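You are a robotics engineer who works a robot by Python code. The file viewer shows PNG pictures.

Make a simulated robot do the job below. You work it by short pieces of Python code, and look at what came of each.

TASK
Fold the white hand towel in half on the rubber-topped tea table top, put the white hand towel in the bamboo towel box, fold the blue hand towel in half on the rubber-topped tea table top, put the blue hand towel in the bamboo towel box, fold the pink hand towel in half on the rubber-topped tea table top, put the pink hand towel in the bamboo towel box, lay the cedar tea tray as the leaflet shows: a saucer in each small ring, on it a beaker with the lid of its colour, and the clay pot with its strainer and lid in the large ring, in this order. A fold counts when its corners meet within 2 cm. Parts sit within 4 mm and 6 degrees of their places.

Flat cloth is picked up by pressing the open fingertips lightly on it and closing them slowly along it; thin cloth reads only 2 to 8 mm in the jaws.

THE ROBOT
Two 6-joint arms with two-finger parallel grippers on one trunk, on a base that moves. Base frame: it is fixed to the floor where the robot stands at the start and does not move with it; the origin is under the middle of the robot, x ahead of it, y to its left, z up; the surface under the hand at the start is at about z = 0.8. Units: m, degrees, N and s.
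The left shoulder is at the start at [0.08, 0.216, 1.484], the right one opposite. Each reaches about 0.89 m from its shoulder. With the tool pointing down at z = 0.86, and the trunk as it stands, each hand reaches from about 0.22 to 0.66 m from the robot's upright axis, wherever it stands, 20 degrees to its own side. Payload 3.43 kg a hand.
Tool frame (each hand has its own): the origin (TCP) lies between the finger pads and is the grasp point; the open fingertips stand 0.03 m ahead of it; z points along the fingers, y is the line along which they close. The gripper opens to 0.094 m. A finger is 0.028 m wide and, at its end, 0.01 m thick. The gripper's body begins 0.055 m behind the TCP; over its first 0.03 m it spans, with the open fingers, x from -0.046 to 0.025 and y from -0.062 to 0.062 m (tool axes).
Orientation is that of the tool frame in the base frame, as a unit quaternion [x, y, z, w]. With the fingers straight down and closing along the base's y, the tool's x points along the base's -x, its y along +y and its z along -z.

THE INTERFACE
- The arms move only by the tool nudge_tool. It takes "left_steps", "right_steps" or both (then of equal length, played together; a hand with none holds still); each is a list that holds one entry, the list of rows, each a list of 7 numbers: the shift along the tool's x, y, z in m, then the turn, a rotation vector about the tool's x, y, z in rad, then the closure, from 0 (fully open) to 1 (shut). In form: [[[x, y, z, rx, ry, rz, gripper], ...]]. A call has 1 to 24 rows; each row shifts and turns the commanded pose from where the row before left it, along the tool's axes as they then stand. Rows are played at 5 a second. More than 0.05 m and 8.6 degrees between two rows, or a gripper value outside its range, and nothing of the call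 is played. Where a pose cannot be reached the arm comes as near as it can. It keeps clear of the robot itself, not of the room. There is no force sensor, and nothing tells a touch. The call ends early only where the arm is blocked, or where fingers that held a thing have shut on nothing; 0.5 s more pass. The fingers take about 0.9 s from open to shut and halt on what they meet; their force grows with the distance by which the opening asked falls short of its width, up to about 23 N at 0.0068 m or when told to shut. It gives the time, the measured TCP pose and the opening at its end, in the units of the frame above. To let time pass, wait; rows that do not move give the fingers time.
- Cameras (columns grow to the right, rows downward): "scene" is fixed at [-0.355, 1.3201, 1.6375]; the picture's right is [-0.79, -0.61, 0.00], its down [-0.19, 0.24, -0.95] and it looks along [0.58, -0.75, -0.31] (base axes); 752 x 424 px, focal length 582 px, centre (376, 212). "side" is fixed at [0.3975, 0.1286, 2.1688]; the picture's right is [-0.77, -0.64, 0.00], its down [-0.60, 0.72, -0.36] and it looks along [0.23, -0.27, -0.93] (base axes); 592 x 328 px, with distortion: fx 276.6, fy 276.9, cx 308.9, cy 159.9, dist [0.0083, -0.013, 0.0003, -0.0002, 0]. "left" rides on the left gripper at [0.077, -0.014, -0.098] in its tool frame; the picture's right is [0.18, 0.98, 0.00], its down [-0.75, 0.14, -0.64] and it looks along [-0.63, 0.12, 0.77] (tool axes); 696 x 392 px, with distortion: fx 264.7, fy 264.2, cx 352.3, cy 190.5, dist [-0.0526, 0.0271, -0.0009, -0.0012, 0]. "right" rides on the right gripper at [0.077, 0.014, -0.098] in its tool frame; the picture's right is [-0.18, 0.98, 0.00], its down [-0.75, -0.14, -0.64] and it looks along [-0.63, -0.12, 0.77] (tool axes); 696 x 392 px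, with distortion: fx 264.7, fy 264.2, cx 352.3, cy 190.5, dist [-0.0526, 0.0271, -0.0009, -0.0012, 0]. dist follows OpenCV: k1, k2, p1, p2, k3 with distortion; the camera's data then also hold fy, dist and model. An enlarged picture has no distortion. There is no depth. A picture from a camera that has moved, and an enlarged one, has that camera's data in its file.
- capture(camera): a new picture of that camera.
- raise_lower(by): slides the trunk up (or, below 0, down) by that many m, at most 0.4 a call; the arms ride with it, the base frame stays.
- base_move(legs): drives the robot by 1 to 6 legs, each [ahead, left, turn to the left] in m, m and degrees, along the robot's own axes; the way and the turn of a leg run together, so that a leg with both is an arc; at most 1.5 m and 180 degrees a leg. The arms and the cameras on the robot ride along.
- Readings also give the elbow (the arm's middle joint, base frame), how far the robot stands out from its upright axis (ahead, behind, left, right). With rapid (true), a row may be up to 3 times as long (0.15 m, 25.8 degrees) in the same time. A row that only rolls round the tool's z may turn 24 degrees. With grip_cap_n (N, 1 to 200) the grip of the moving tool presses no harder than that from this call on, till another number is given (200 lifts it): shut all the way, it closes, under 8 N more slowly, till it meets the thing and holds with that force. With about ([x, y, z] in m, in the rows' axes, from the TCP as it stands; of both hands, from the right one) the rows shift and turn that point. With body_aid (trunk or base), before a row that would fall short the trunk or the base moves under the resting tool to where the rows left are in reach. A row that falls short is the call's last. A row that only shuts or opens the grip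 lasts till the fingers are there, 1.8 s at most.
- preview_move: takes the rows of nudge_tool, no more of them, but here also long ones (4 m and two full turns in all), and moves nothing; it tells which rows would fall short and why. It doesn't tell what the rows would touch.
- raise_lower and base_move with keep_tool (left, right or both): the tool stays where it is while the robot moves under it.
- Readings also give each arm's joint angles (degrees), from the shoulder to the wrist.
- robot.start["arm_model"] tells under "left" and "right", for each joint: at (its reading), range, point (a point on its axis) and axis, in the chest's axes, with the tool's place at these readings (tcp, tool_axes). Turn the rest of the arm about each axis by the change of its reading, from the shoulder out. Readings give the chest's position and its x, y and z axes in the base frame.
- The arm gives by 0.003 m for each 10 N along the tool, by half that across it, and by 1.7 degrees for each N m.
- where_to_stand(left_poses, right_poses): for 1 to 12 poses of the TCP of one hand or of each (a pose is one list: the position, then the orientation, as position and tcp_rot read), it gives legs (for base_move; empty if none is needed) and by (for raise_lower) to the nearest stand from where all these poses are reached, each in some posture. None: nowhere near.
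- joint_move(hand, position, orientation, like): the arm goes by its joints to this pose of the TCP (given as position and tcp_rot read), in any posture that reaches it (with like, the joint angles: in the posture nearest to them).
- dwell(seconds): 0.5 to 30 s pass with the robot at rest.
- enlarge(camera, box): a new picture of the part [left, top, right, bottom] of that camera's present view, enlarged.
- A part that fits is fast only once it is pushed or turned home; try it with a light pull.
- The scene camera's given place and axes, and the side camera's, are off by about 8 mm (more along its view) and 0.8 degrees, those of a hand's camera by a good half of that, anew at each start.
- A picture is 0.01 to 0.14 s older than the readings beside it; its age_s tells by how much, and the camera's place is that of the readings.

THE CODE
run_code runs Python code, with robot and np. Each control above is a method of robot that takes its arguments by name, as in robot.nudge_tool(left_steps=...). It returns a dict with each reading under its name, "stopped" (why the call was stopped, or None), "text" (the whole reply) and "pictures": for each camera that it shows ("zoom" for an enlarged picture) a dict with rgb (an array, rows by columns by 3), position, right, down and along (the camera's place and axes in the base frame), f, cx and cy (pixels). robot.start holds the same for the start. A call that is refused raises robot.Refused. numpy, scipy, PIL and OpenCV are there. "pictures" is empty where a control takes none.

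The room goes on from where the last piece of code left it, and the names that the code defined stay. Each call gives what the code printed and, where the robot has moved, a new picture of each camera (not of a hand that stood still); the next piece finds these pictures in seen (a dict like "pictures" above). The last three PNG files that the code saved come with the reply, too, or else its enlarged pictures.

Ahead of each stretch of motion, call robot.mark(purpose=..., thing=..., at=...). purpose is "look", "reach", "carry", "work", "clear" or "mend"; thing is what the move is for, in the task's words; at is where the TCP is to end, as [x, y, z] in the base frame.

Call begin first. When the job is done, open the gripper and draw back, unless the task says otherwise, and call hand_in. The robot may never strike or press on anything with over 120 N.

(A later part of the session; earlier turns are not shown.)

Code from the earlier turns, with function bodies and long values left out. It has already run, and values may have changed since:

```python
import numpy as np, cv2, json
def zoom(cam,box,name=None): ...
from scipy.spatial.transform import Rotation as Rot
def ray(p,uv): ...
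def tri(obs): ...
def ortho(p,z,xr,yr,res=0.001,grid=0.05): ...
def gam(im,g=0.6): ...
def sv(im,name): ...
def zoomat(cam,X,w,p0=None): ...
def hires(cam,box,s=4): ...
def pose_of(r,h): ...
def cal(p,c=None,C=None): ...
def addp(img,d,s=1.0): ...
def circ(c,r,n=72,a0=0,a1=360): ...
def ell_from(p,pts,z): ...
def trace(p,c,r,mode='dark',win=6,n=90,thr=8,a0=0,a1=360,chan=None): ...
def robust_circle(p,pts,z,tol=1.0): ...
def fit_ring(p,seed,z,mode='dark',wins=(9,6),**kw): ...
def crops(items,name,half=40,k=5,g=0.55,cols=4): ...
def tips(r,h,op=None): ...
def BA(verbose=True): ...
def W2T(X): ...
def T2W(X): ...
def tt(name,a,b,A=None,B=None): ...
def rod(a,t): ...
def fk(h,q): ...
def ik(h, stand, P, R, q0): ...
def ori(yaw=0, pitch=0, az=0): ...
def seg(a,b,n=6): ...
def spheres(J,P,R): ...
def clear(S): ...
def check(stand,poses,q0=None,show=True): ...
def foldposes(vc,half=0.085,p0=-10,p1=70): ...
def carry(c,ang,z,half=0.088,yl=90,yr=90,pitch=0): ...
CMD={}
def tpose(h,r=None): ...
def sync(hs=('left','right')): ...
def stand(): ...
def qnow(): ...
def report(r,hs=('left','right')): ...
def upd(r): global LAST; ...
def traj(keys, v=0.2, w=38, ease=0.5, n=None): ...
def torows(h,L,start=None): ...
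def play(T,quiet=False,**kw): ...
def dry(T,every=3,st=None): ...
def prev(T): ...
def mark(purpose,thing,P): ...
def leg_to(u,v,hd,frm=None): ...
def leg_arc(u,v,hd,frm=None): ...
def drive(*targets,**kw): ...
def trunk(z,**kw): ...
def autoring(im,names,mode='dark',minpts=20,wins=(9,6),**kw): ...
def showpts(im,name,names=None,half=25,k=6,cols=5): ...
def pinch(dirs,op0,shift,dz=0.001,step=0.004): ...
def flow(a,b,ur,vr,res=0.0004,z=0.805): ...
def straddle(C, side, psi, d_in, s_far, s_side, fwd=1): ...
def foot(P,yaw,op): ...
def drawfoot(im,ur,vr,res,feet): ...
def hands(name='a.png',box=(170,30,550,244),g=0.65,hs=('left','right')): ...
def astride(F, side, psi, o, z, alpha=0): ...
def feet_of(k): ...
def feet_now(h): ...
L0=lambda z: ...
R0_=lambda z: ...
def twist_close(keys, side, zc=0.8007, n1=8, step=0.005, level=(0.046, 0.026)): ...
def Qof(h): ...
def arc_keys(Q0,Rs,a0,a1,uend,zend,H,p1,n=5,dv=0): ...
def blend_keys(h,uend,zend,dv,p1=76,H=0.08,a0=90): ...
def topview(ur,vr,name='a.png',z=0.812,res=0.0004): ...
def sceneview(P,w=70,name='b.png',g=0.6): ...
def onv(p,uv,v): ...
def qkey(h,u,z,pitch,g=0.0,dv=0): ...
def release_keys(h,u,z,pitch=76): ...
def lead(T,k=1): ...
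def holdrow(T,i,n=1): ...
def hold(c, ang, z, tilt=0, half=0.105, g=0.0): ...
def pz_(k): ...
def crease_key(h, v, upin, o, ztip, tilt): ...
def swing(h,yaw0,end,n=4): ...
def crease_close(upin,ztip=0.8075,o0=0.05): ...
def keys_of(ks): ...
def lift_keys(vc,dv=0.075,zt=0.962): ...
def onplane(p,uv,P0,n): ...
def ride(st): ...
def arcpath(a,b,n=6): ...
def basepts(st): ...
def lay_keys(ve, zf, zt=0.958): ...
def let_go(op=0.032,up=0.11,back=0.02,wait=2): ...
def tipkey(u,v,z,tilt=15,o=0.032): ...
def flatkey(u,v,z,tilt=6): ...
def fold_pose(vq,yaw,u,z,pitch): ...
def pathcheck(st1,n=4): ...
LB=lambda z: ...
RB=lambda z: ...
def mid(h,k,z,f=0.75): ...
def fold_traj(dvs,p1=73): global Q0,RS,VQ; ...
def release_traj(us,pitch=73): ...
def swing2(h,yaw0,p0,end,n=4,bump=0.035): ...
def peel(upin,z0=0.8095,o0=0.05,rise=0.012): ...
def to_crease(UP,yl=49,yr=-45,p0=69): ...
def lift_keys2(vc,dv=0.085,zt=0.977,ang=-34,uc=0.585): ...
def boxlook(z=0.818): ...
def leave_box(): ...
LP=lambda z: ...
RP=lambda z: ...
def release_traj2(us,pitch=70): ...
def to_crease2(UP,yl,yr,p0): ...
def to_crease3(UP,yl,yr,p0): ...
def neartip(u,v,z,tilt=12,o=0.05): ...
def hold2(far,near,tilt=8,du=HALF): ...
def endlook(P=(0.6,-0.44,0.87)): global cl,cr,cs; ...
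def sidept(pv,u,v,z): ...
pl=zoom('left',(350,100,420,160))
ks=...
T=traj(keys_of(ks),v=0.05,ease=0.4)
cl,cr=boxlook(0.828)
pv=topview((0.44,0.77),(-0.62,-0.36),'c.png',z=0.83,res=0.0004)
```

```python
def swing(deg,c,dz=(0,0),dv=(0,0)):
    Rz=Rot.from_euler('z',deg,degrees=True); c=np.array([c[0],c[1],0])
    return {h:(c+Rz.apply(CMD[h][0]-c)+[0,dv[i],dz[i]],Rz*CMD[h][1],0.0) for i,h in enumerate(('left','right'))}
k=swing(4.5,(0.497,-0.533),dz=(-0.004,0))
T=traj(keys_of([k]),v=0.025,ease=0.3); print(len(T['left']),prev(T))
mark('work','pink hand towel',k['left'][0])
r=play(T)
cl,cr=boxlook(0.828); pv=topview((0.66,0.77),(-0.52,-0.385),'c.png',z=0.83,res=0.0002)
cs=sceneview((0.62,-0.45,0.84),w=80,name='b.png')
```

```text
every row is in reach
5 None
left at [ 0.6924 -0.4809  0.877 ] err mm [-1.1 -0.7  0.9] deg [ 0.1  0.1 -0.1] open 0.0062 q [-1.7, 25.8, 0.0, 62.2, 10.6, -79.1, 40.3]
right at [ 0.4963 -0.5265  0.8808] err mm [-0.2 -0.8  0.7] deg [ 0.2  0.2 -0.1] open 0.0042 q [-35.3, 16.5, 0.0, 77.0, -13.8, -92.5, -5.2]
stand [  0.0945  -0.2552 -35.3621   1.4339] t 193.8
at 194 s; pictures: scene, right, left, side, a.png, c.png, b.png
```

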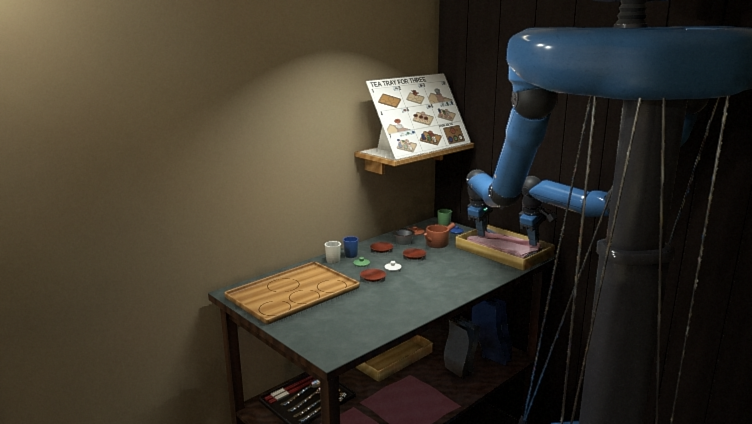

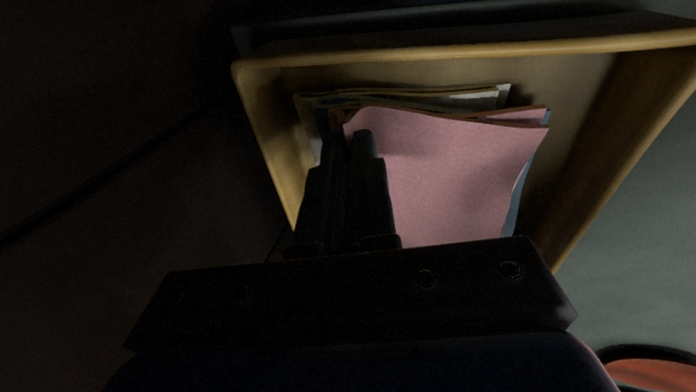

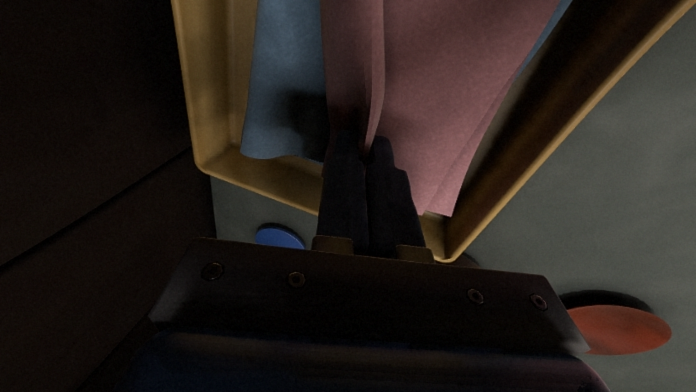

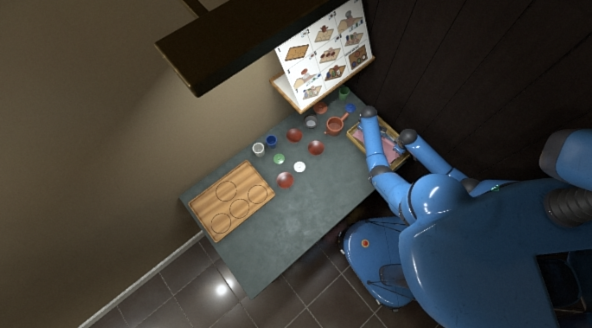

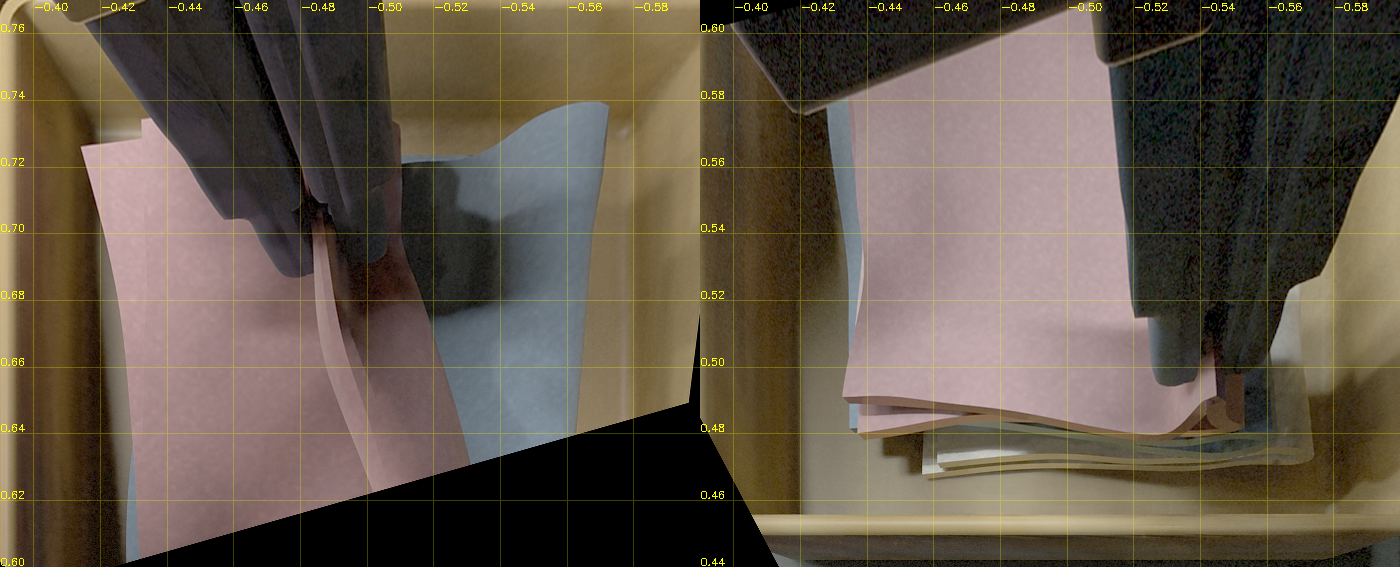

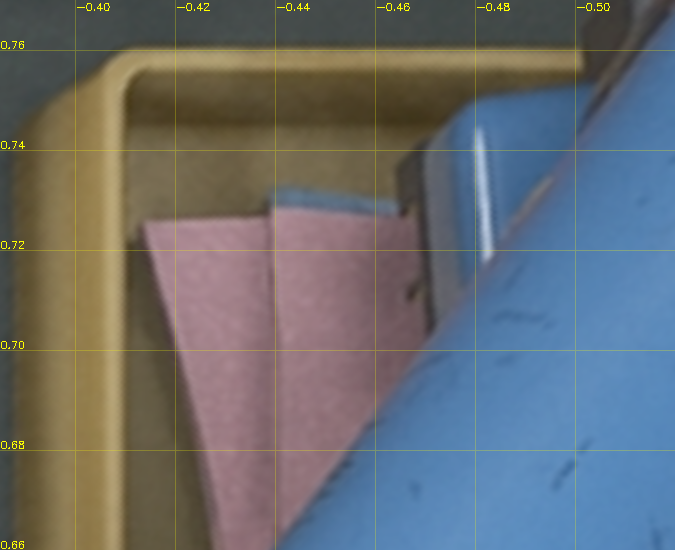

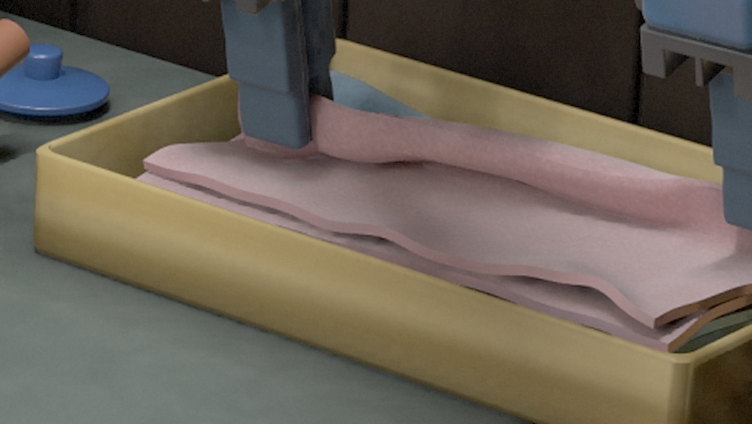

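```python
def hold3(far,near,tilt=11,yaw=4.5):
    R=Rot.from_euler('z',yaw,degrees=True)*ori(0,tilt,-90); o=R.apply([0,0,0.03])
    return {'left':(np.array(far)-o,R,0.0),'right':(np.array(near)-o,R,0.0)}
ks=[hold3((0.694,-0.462,0.880),(0.497,-0.503,0.885),13),hold3((0.695,-0.433,0.916),(0.496,-0.470,0.913),11),hold3((0.695,-0.417,0.931),(0.496,-0.456,0.924),10),hold3((0.695,-0.416,0.906),(0.496,-0.458,0.919),10)]
T=traj(keys_of(ks),v=0.05,ease=0.4); print(len(T['left']),prev(T))
mark('mend','pink hand towel',ks[-1]['left'][0])
r=play(T)
endlook(); pv=topview((0.66,0.77),(-0.52,-0.385),'c.png',z=0.83,res=0.0002)
```

```text
every row is in reach
16 None
left at [ 0.6936 -0.411   0.9361] err mm [-1.  -0.2  0.6] deg [-0.5  0.  -0.1] open 0.0062 q [3.9, 19.9, 0.0, 82.6, 8.5, -96.3, 37.2]
right at [ 0.496  -0.4527  0.9487] err mm [0.4 0.1 0.2] deg [-0.3 -0.2 -0.2] open 0.0042 q [-43.0, 17.8, 0.0, 87.9, -10.7, -106.0, 0.4]
stand [  0.0949  -0.2553 -35.3621   1.4339] t 197.4
at 197 s; pictures: scene, right, left, side, a.png, b.png, c.png
```

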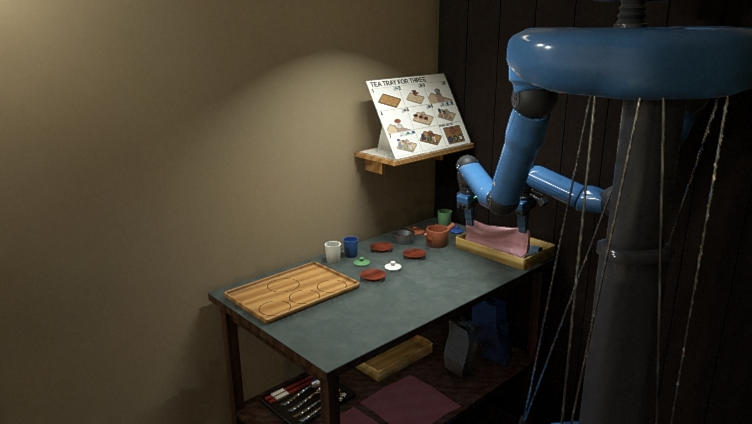

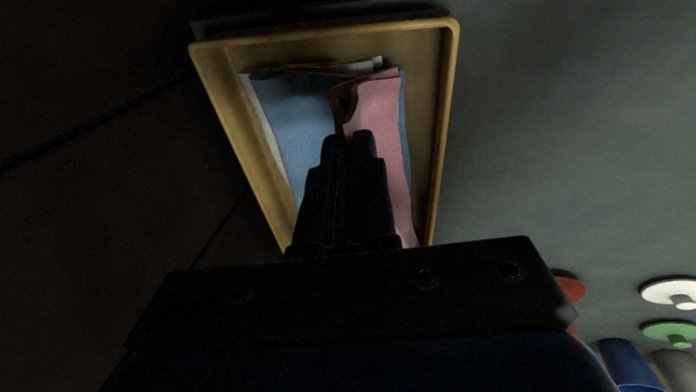

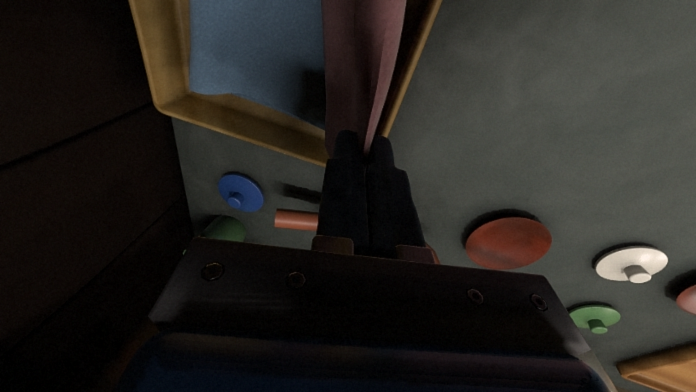

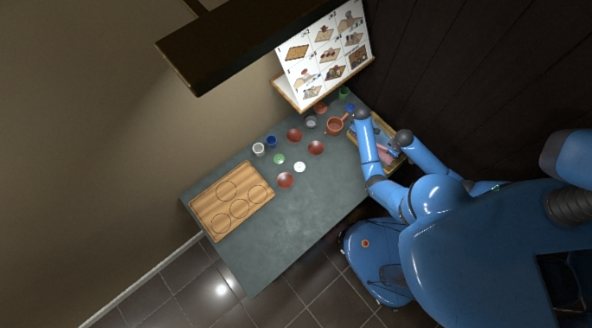

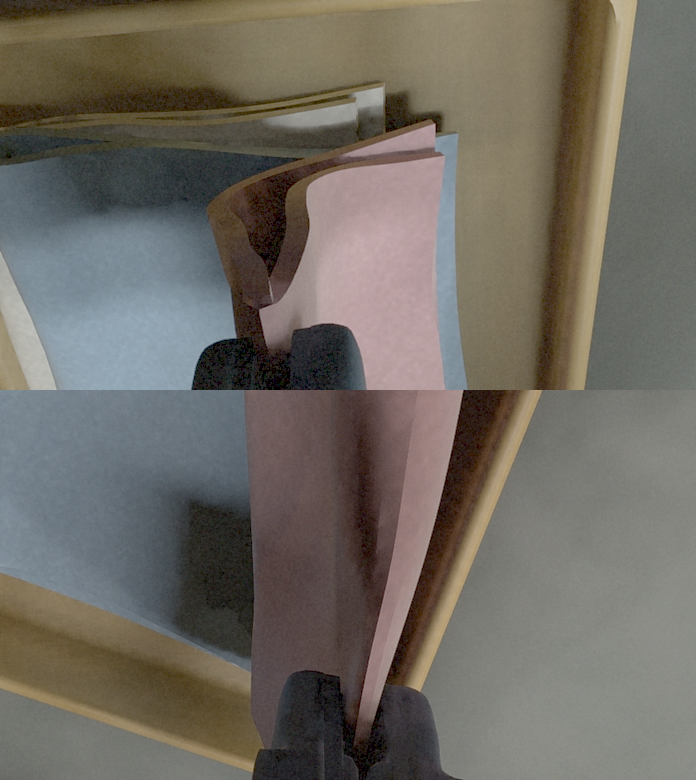

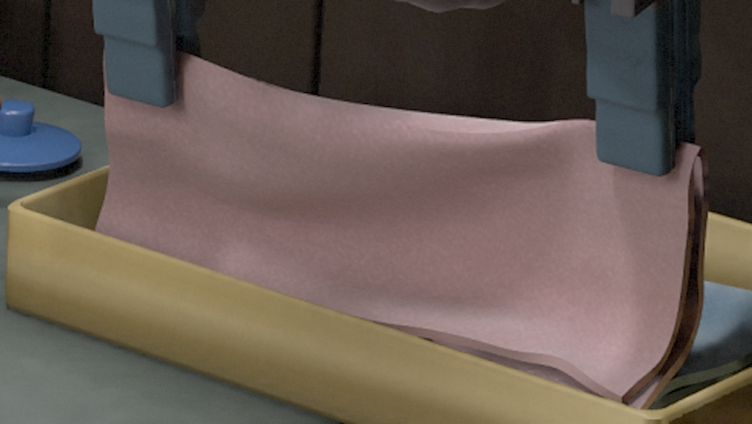

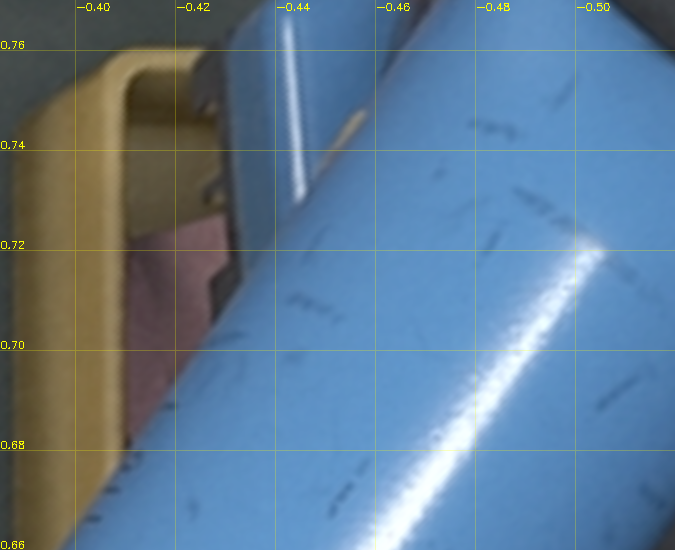

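```python
ks=[hold3((0.695,-0.421,0.888),(0.496,-0.468,0.905),10),hold3((0.694,-0.443,0.871),(0.496,-0.494,0.884),10),hold3((0.693,-0.465,0.857),(0.497,-0.517,0.862),10)]
T=traj(keys_of(ks),v=0.045,ease=0.4); print(len(T['left']),prev(T))
mark('carry','pink hand towel',ks[-1]['left'][0])
r=play(T)
cl,cr=boxlook(0.828); pv=topview((0.66,0.77),(-0.52,-0.385),'c.png',z=0.83,res=0.0002)
cs=sceneview((0.62,-0.45,0.84),w=80,name='b.png')
```

```text
every row is in reach
12 None
left at [ 0.6913 -0.4608  0.8867] err mm [-1.3 -0.9  0.2] deg [-0.4 -0.1 -0.1] open 0.0062 q [-1.1, 24.5, 0.0, 66.6, 7.9, -84.3, 40.5]
right at [ 0.4972 -0.5125  0.8915] err mm [ 0.6 -0.6 -0. ] deg [-0.3 -0.1 -0.1] open 0.0042 q [-35.6, 16.7, 0.0, 79.3, -10.4, -95.0, -5.2]
stand [  0.0948  -0.2552 -35.3621   1.4339] t 200.2
at 200 s; pictures: scene, right, left, side, a.png, c.png, b.png
```

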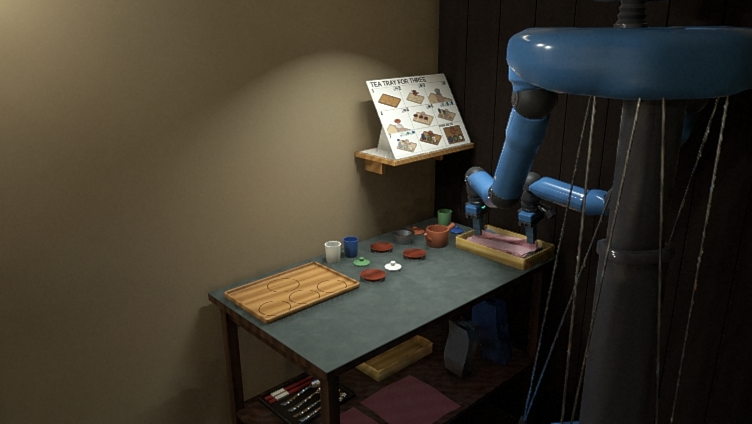

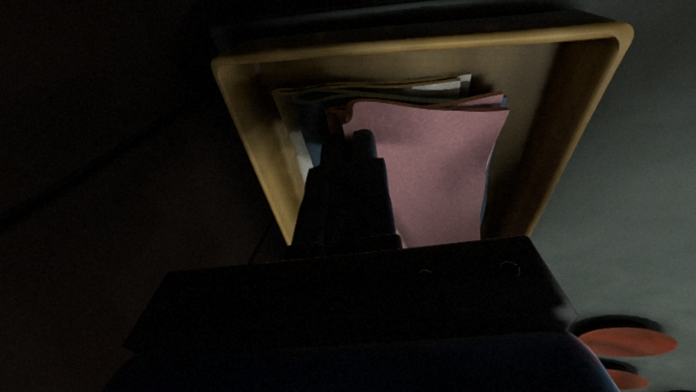

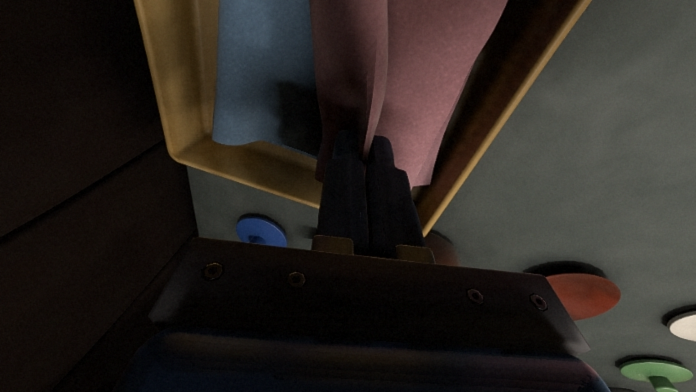

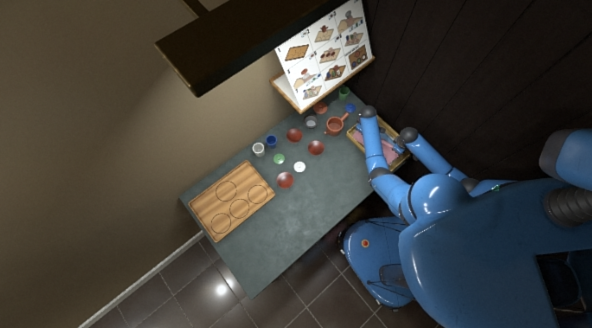

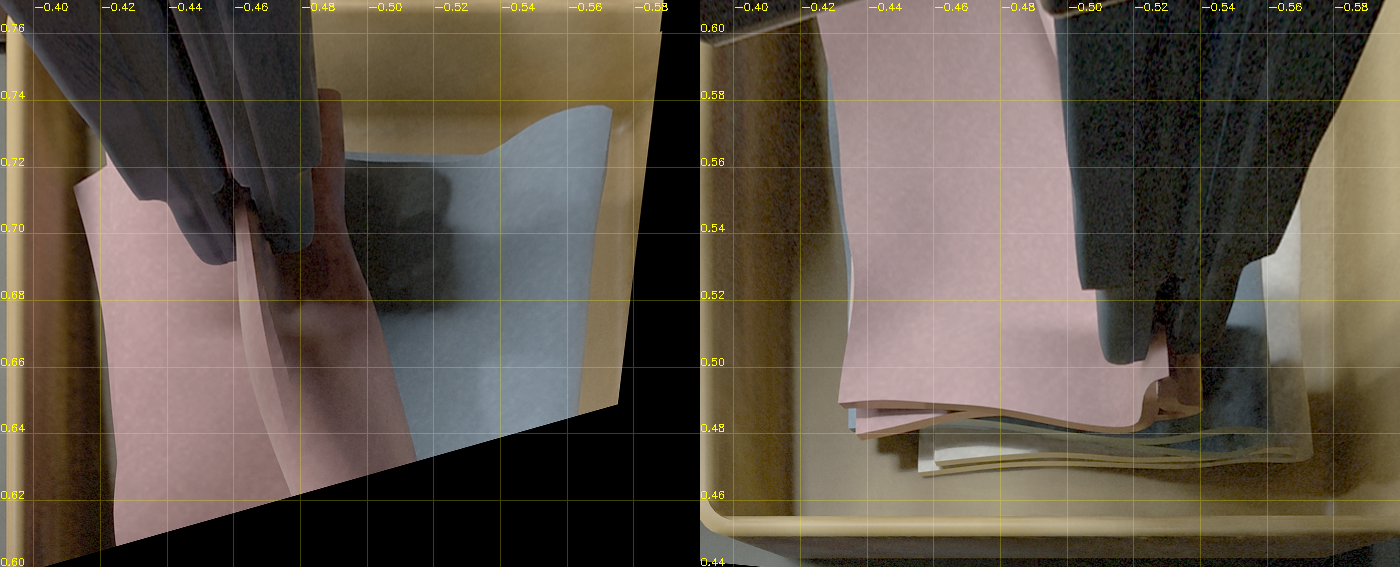

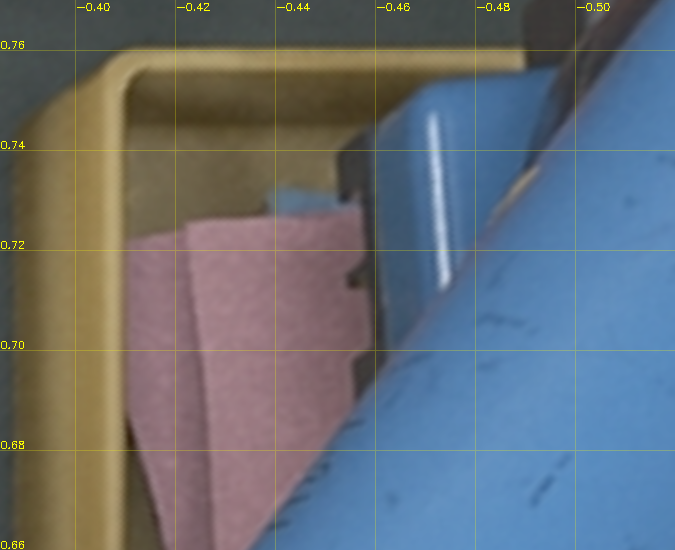

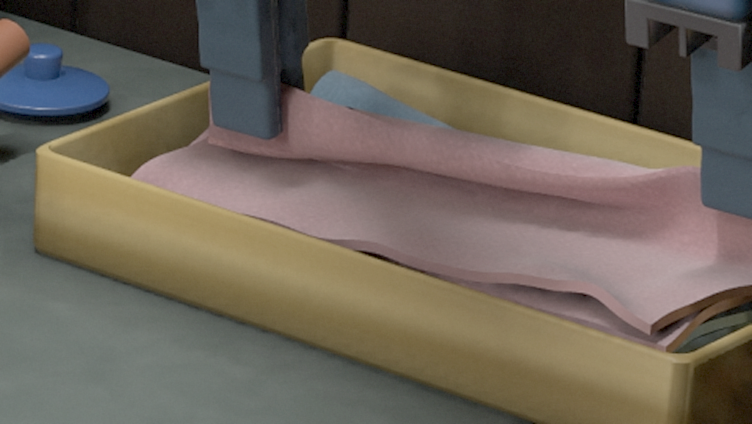

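```python
pl=zoom('left',(385,150,455,205)); pl['cam']='left'; cl2=cal(pl); sv(gam(pl['rgb'],0.45),'a.png')
pv2=topview((0.69,0.76),(-0.46,-0.385),'c.png',z=0.82,res=0.00012)
```

```text
at 200 s; pictures: a.png, c.png
```

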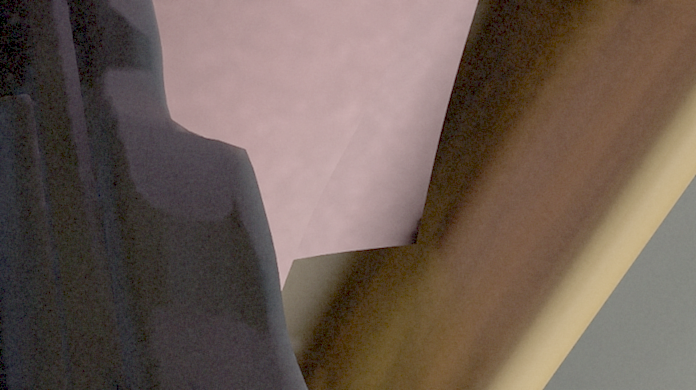

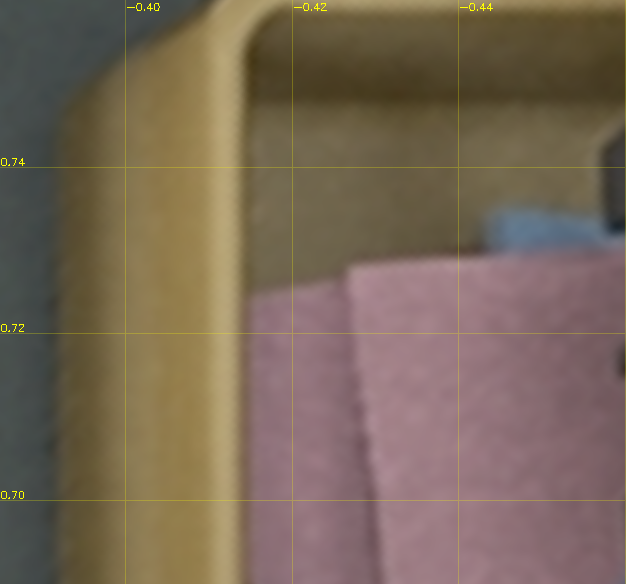

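```python
for u in(0.722,0.725,0.728): print('under',onplane(cl2,[(416,243)],(u,0,0),np.array([1,0,0.]))[0].round(4))
d=W2T(ray(cl2,[(345,170),(283,285)])); n=np.cross(d[0],d[1]); o=W2T(cl2['position'])
print('top',onplane(pv2,[sidept(pv2,0.728,-0.4268,0.82)],o,n)[0].round(4))
# far edge of the under layer seen from the side camera
d=W2T(ray(pv2,[sidept(pv2,0.7245,-0.415,0.82),sidept(pv2,0.7265,-0.426,0.82)])); n=np.cross(d[0],d[1])
print('under',onplane(cl2,[(416,243)],W2T(pv2['position']),n)[0].round(4))
```

```text
under [ 0.722  -0.4072  0.8156]
under [ 0.725  -0.4055  0.8109]
under [ 0.728  -0.4038  0.8062]
top [ 0.7253 -0.4222  0.83  ]
under [ 0.7243 -0.4059  0.812 ]
at 200 s; pictures: none, as the robot has not moved
```

```python
ks=[hold3((0.694,-0.445,0.885),(0.496,-0.492,0.886),10,4),hold3((0.696,-0.433,0.927),(0.496,-0.466,0.915),10,2),hold3((0.696,-0.437,0.964),(0.496,-0.460,0.935),10,0),hold3((0.696,-0.455,0.962),(0.496,-0.461,0.937),10,0),hold3((0.696,-0.468,0.945),(0.496,-0.463,0.935),10,0)]
T=traj(keys_of(ks),v=0.055,ease=0.4); print(len(T['left']),prev(T))
mark('mend','pink hand towel',ks[-1]['left'][0])
r=play(T)
endlook(); pv=topview((0.66,0.77),(-0.52,-0.385),'c.png',z=0.83,res=0.0002)
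```

```text
every row is in reach
17 None
left at [ 0.6946 -0.4637  0.9747] err mm [-1.4 -1.   0.2] deg [ 0.1 -0.2  0. ] open 0.0062 q [-1.1, 26.3, 0.0, 79.7, 8.0, -99.8, 38.2]
right at [ 0.4959 -0.4582  0.9649] err mm [-0.1 -0.4  0.4] deg [-0.1  0.1  0.4] open 0.0042 q [-42.3, 18.6, 0.0, 89.6, -10.8, -109.2, 3.2]
stand [  0.0949  -0.2554 -35.3621   1.4339] t 203.9
at 204 s; pictures: scene, right, left, side, a.png, b.png, c.png
```

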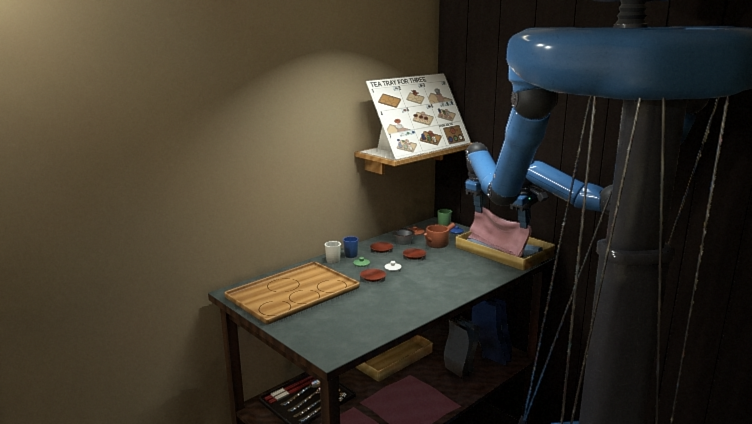

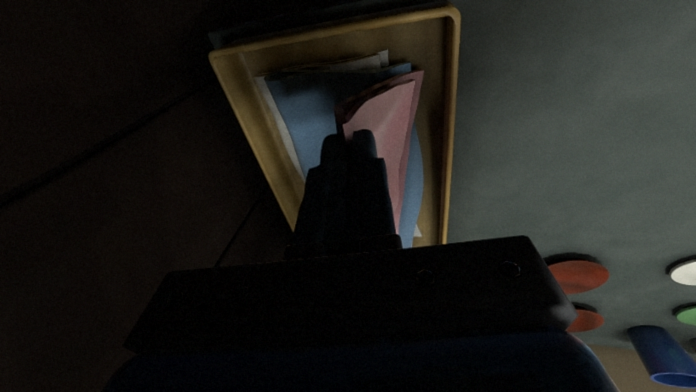

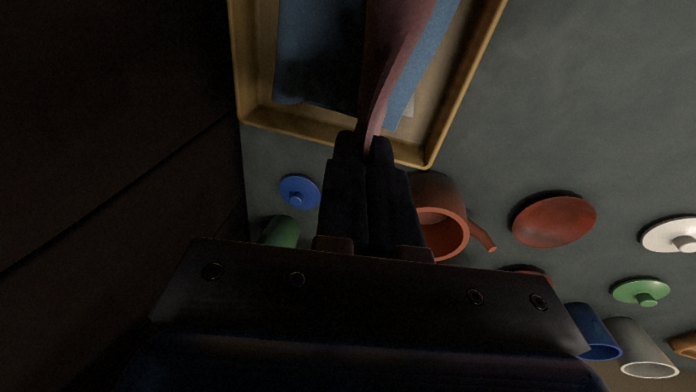

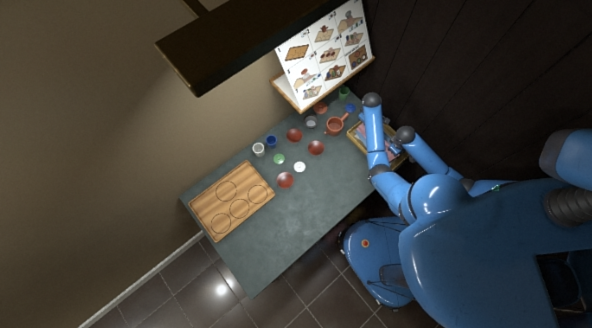

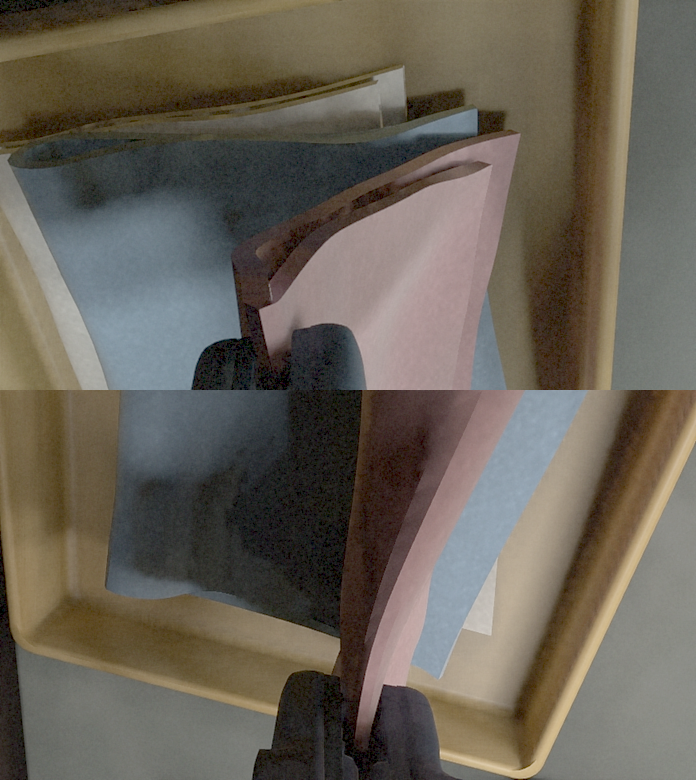

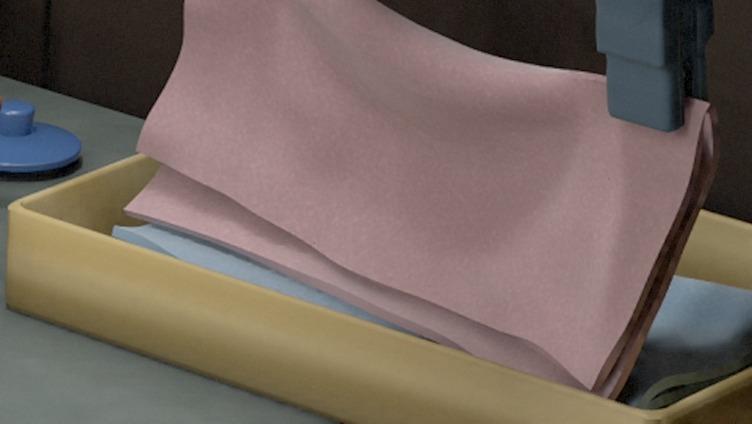

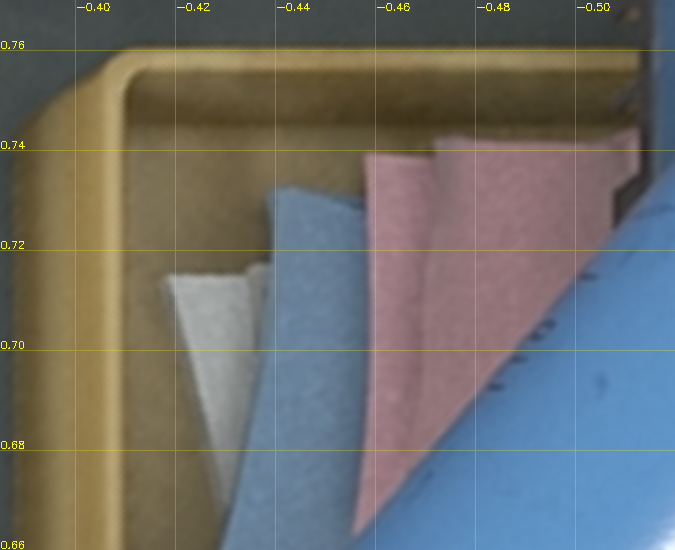

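```python
pvn=topview((0.45,0.56),(-0.52,-0.385),'c.png',z=0.83,res=0.0002)
for nm,a,b in [('far top',sidept(pv,0.7425,-0.472,0.83),(137,149)),('far under',sidept(pv,0.739,-0.458,0.83),(125,210)),('blue far',sidept(pv,0.7325,-0.4385,0.83),(114,226))]:
    X,e=tri([(pv,a),(cs,b)]); print(nm,W2T(X),np.round(e,4))
X,e=tri([(cr,(490,165)),(cs,(591,388))]); print('near top',W2T(X),e)
```

```text
far top [ 0.7341 -0.4575  0.8594] [0.0003 0.0003]
far under [ 0.7385 -0.4573  0.8317] [0.0001 0.0001]
blue far [ 0.731  -0.4388  0.8315] [0.0014 0.0014]
near top [ 0.4943 -0.4295  0.834 ] [1.1196521639377987e-06, 1.1196521638287585e-06]
at 204 s; pictures: c.png
```

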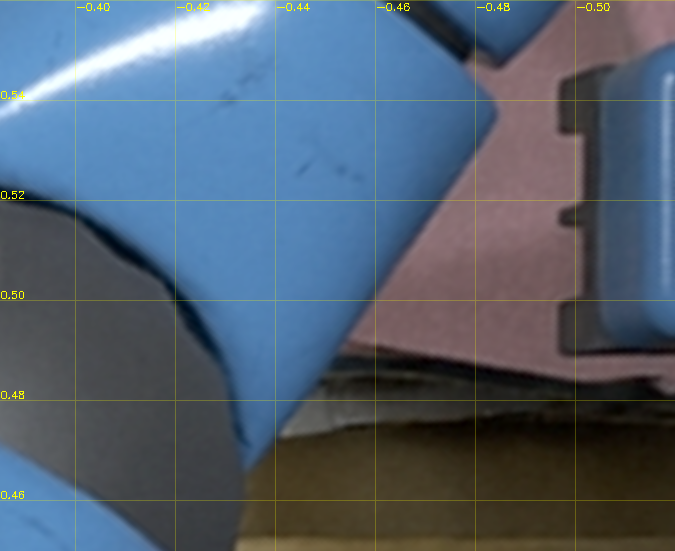

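```python
ks=[hold3((0.697,-0.463,0.950),(0.495,-0.455,0.955),10,0),hold3((0.697,-0.462,0.948),(0.495,-0.458,0.962),10,0)]
T=traj(keys_of(ks),v=0.04,ease=0.3); print(len(T['left']),prev(T))
mark('mend','pink hand towel',ks[-1]['right'][0])
r=play(T)
endlook(); pv=topview((0.45,0.77),(-0.52,-0.385),'c.png',z=0.83,res=0.0003)
```

```text
every row is in reach
6 None
left at [ 0.6961 -0.4579  0.9785] err mm [-0.9 -1.1  1. ] deg [-0.  -0.2 -0.1] open 0.0062 q [-0.5, 26.0, 0.0, 80.8, 8.1, -100.7, 37.7]
right at [ 0.4952 -0.4532  0.9923] err mm [ 0.2 -0.4  0.8] deg [-0.2 -0.1  0.2] open 0.0042 q [-42.9, 19.7, 0.0, 93.2, -11.1, -113.8, 2.9]
stand [  0.0949  -0.2554 -35.3621   1.4339] t 206.1
at 207 s; pictures: scene, right, left, side, a.png, b.png, c.png
```

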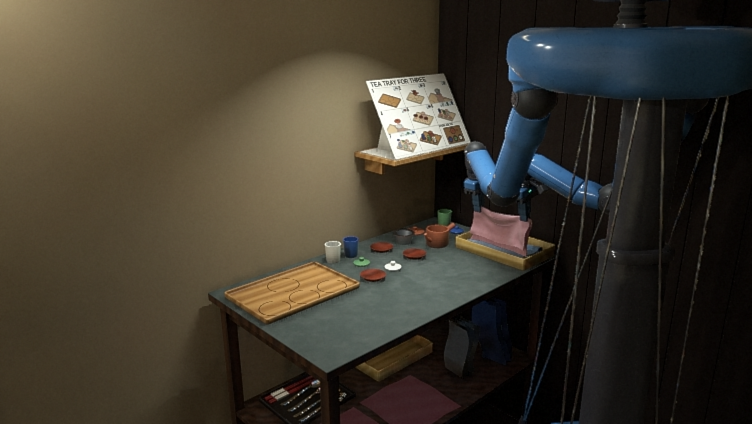

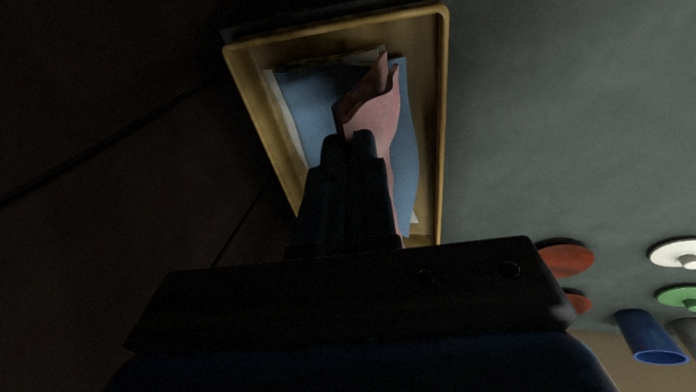

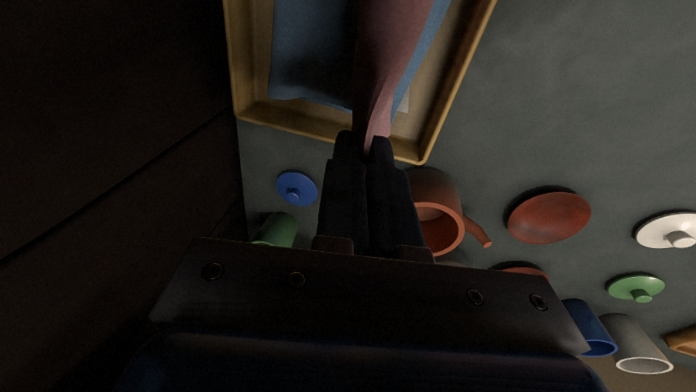

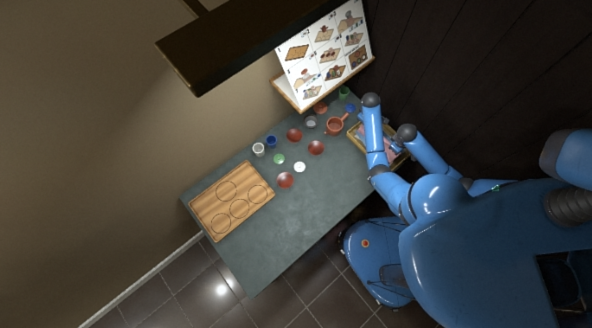

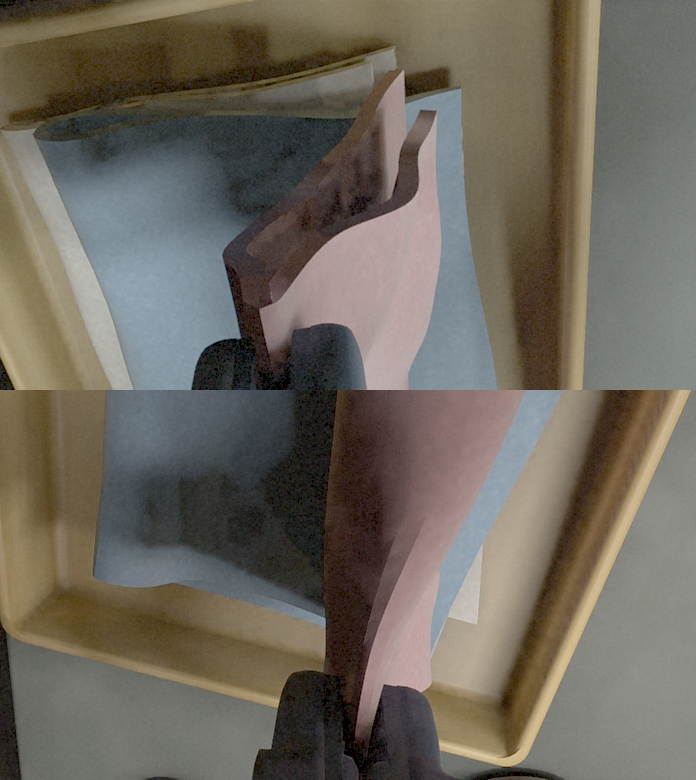

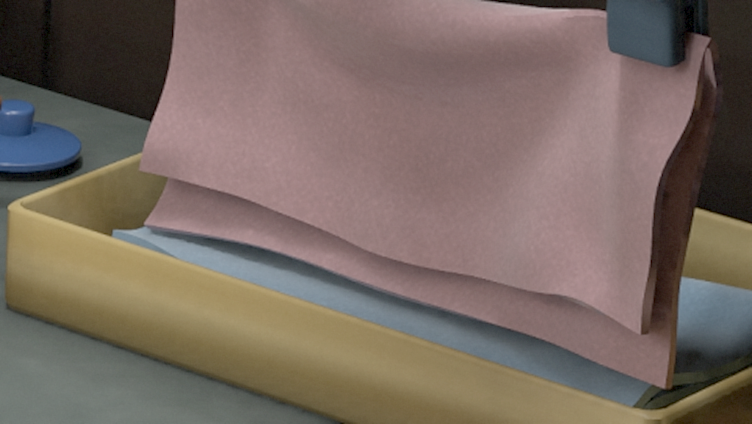

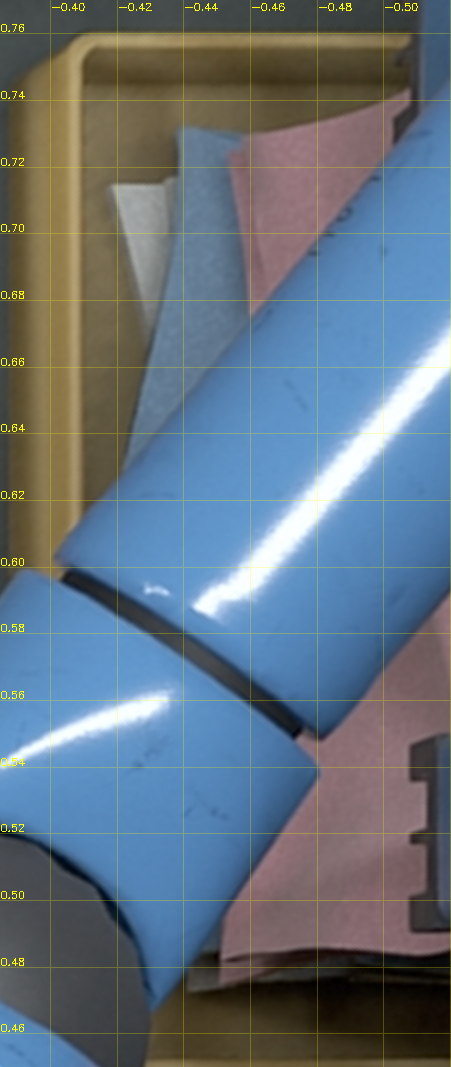

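```python
ks=[hold3((0.697,-0.470,0.938),(0.495,-0.471,0.951),11,0),hold3((0.697,-0.465,0.924),(0.495,-0.467,0.937),11,0),hold3((0.697,-0.466,0.905),(0.495,-0.472,0.918),11,0)]
T=traj(keys_of(ks),v=0.035,ease=0.3); print(len(T['left']),prev(T))
mark('carry','pink hand towel',ks[-1]['right'][0])
r=play(T)
endlook(); pv=topview((0.45,0.77),(-0.52,-0.385),'c.png',z=0.83,res=0.0003)
```

```text
every row is in reach
9 None
left at [ 0.6958 -0.4612  0.9343] err mm [-1.2 -0.9 -0.1] deg [ 0.   0.3 -0. ] open 0.0062 q [-0.4, 25.2, 0.0, 73.9, 9.1, -92.8, 36.7]
right at [ 0.4954 -0.4665  0.9478] err mm [ 0.4 -0.2  0.4] deg [ 0.1 -0.  -0.1] open 0.0042 q [-41.5, 18.0, 0.0, 87.4, -11.3, -106.3, 3.2]
stand [  0.0947  -0.2553 -35.3621   1.4339] t 208.9
at 209 s; pictures: scene, right, left, side, a.png, b.png, c.png
```

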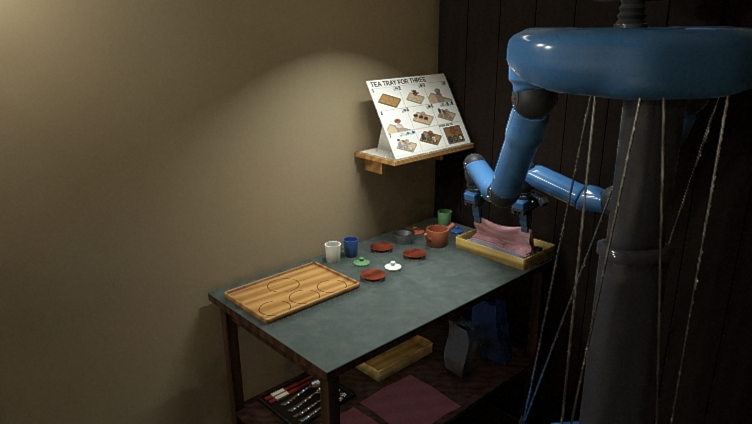

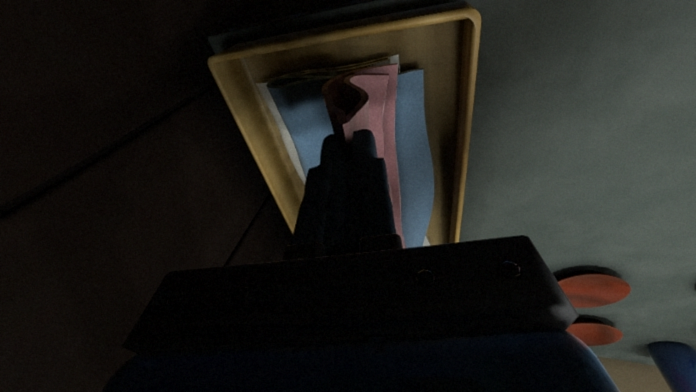

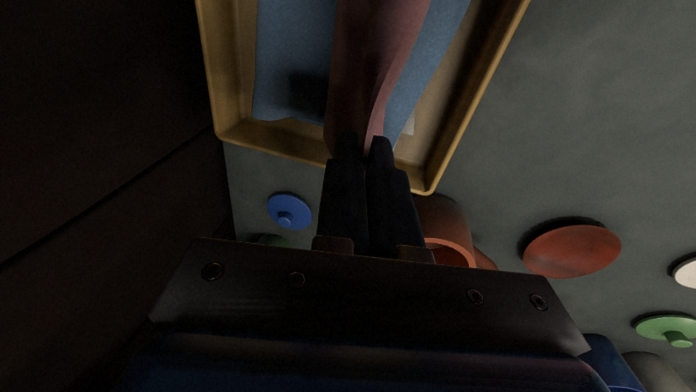

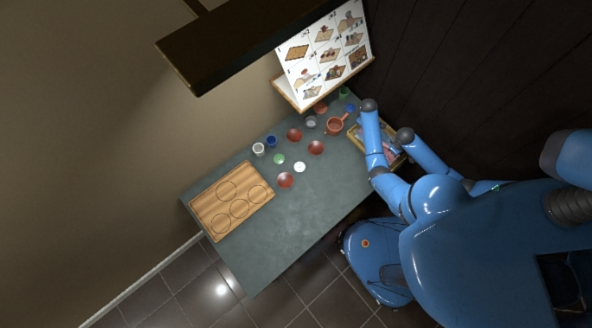

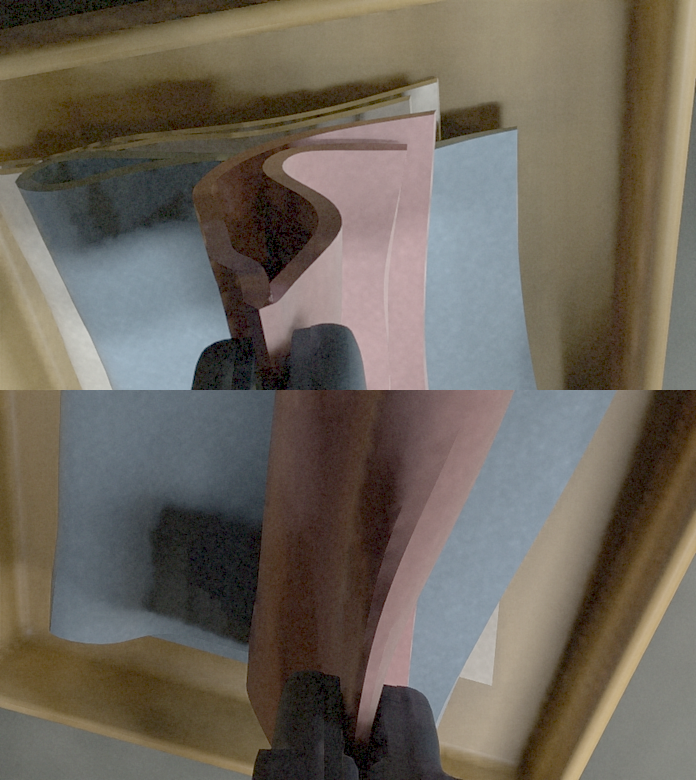

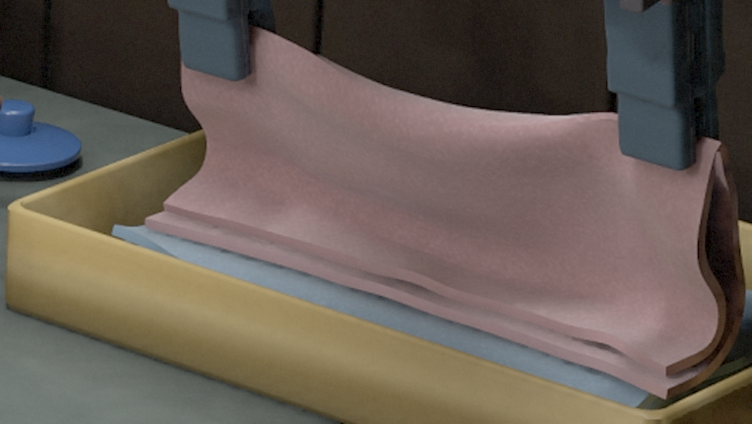

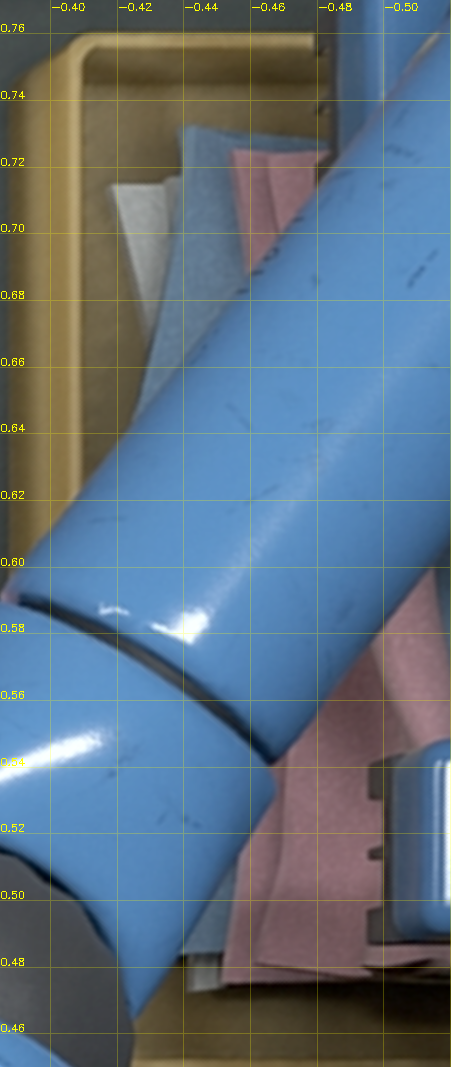

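```python
ks=[hold3((0.697,-0.472,0.889),(0.495,-0.483,0.902),11,0),hold3((0.697,-0.495,0.873),(0.495,-0.509,0.882),11,1),hold3((0.697,-0.518,0.858),(0.495,-0.536,0.861),11,1)]
T=traj(keys_of(ks),v=0.045,ease=0.4); print(len(T['left']),prev(T))
mark('carry','pink hand towel',ks[-1]['right'][0])
r=play(T)
cl,cr=boxlook(0.832); pv=topview((0.45,0.77),(-0.61,-0.385),'c.png',z=0.83,res=0.0003)
cs=sceneview((0.60,-0.48,0.84),w=85,name='b.png')
```

```text
every row is in reach
12 None
left at [ 0.6952 -0.5131  0.8876] err mm [-1.7 -0.8  0.2] deg [-0.2  0.1  0.1] open 0.0062 q [-4.9, 31.9, 0.0, 54.6, 8.6, -79.1, 40.3]
right at [ 0.4951 -0.5305  0.8908] err mm [ 0.2 -0.2  0.4] deg [-0.2 -0.1  0. ] open 0.0042 q [-33.7, 16.7, 0.0, 79.1, -11.2, -95.0, -3.7]
stand [  0.0949  -0.2555 -35.3621   1.4339] t 211.6
at 212 s; pictures: scene, right, left, side, a.png, c.png, b.png
```

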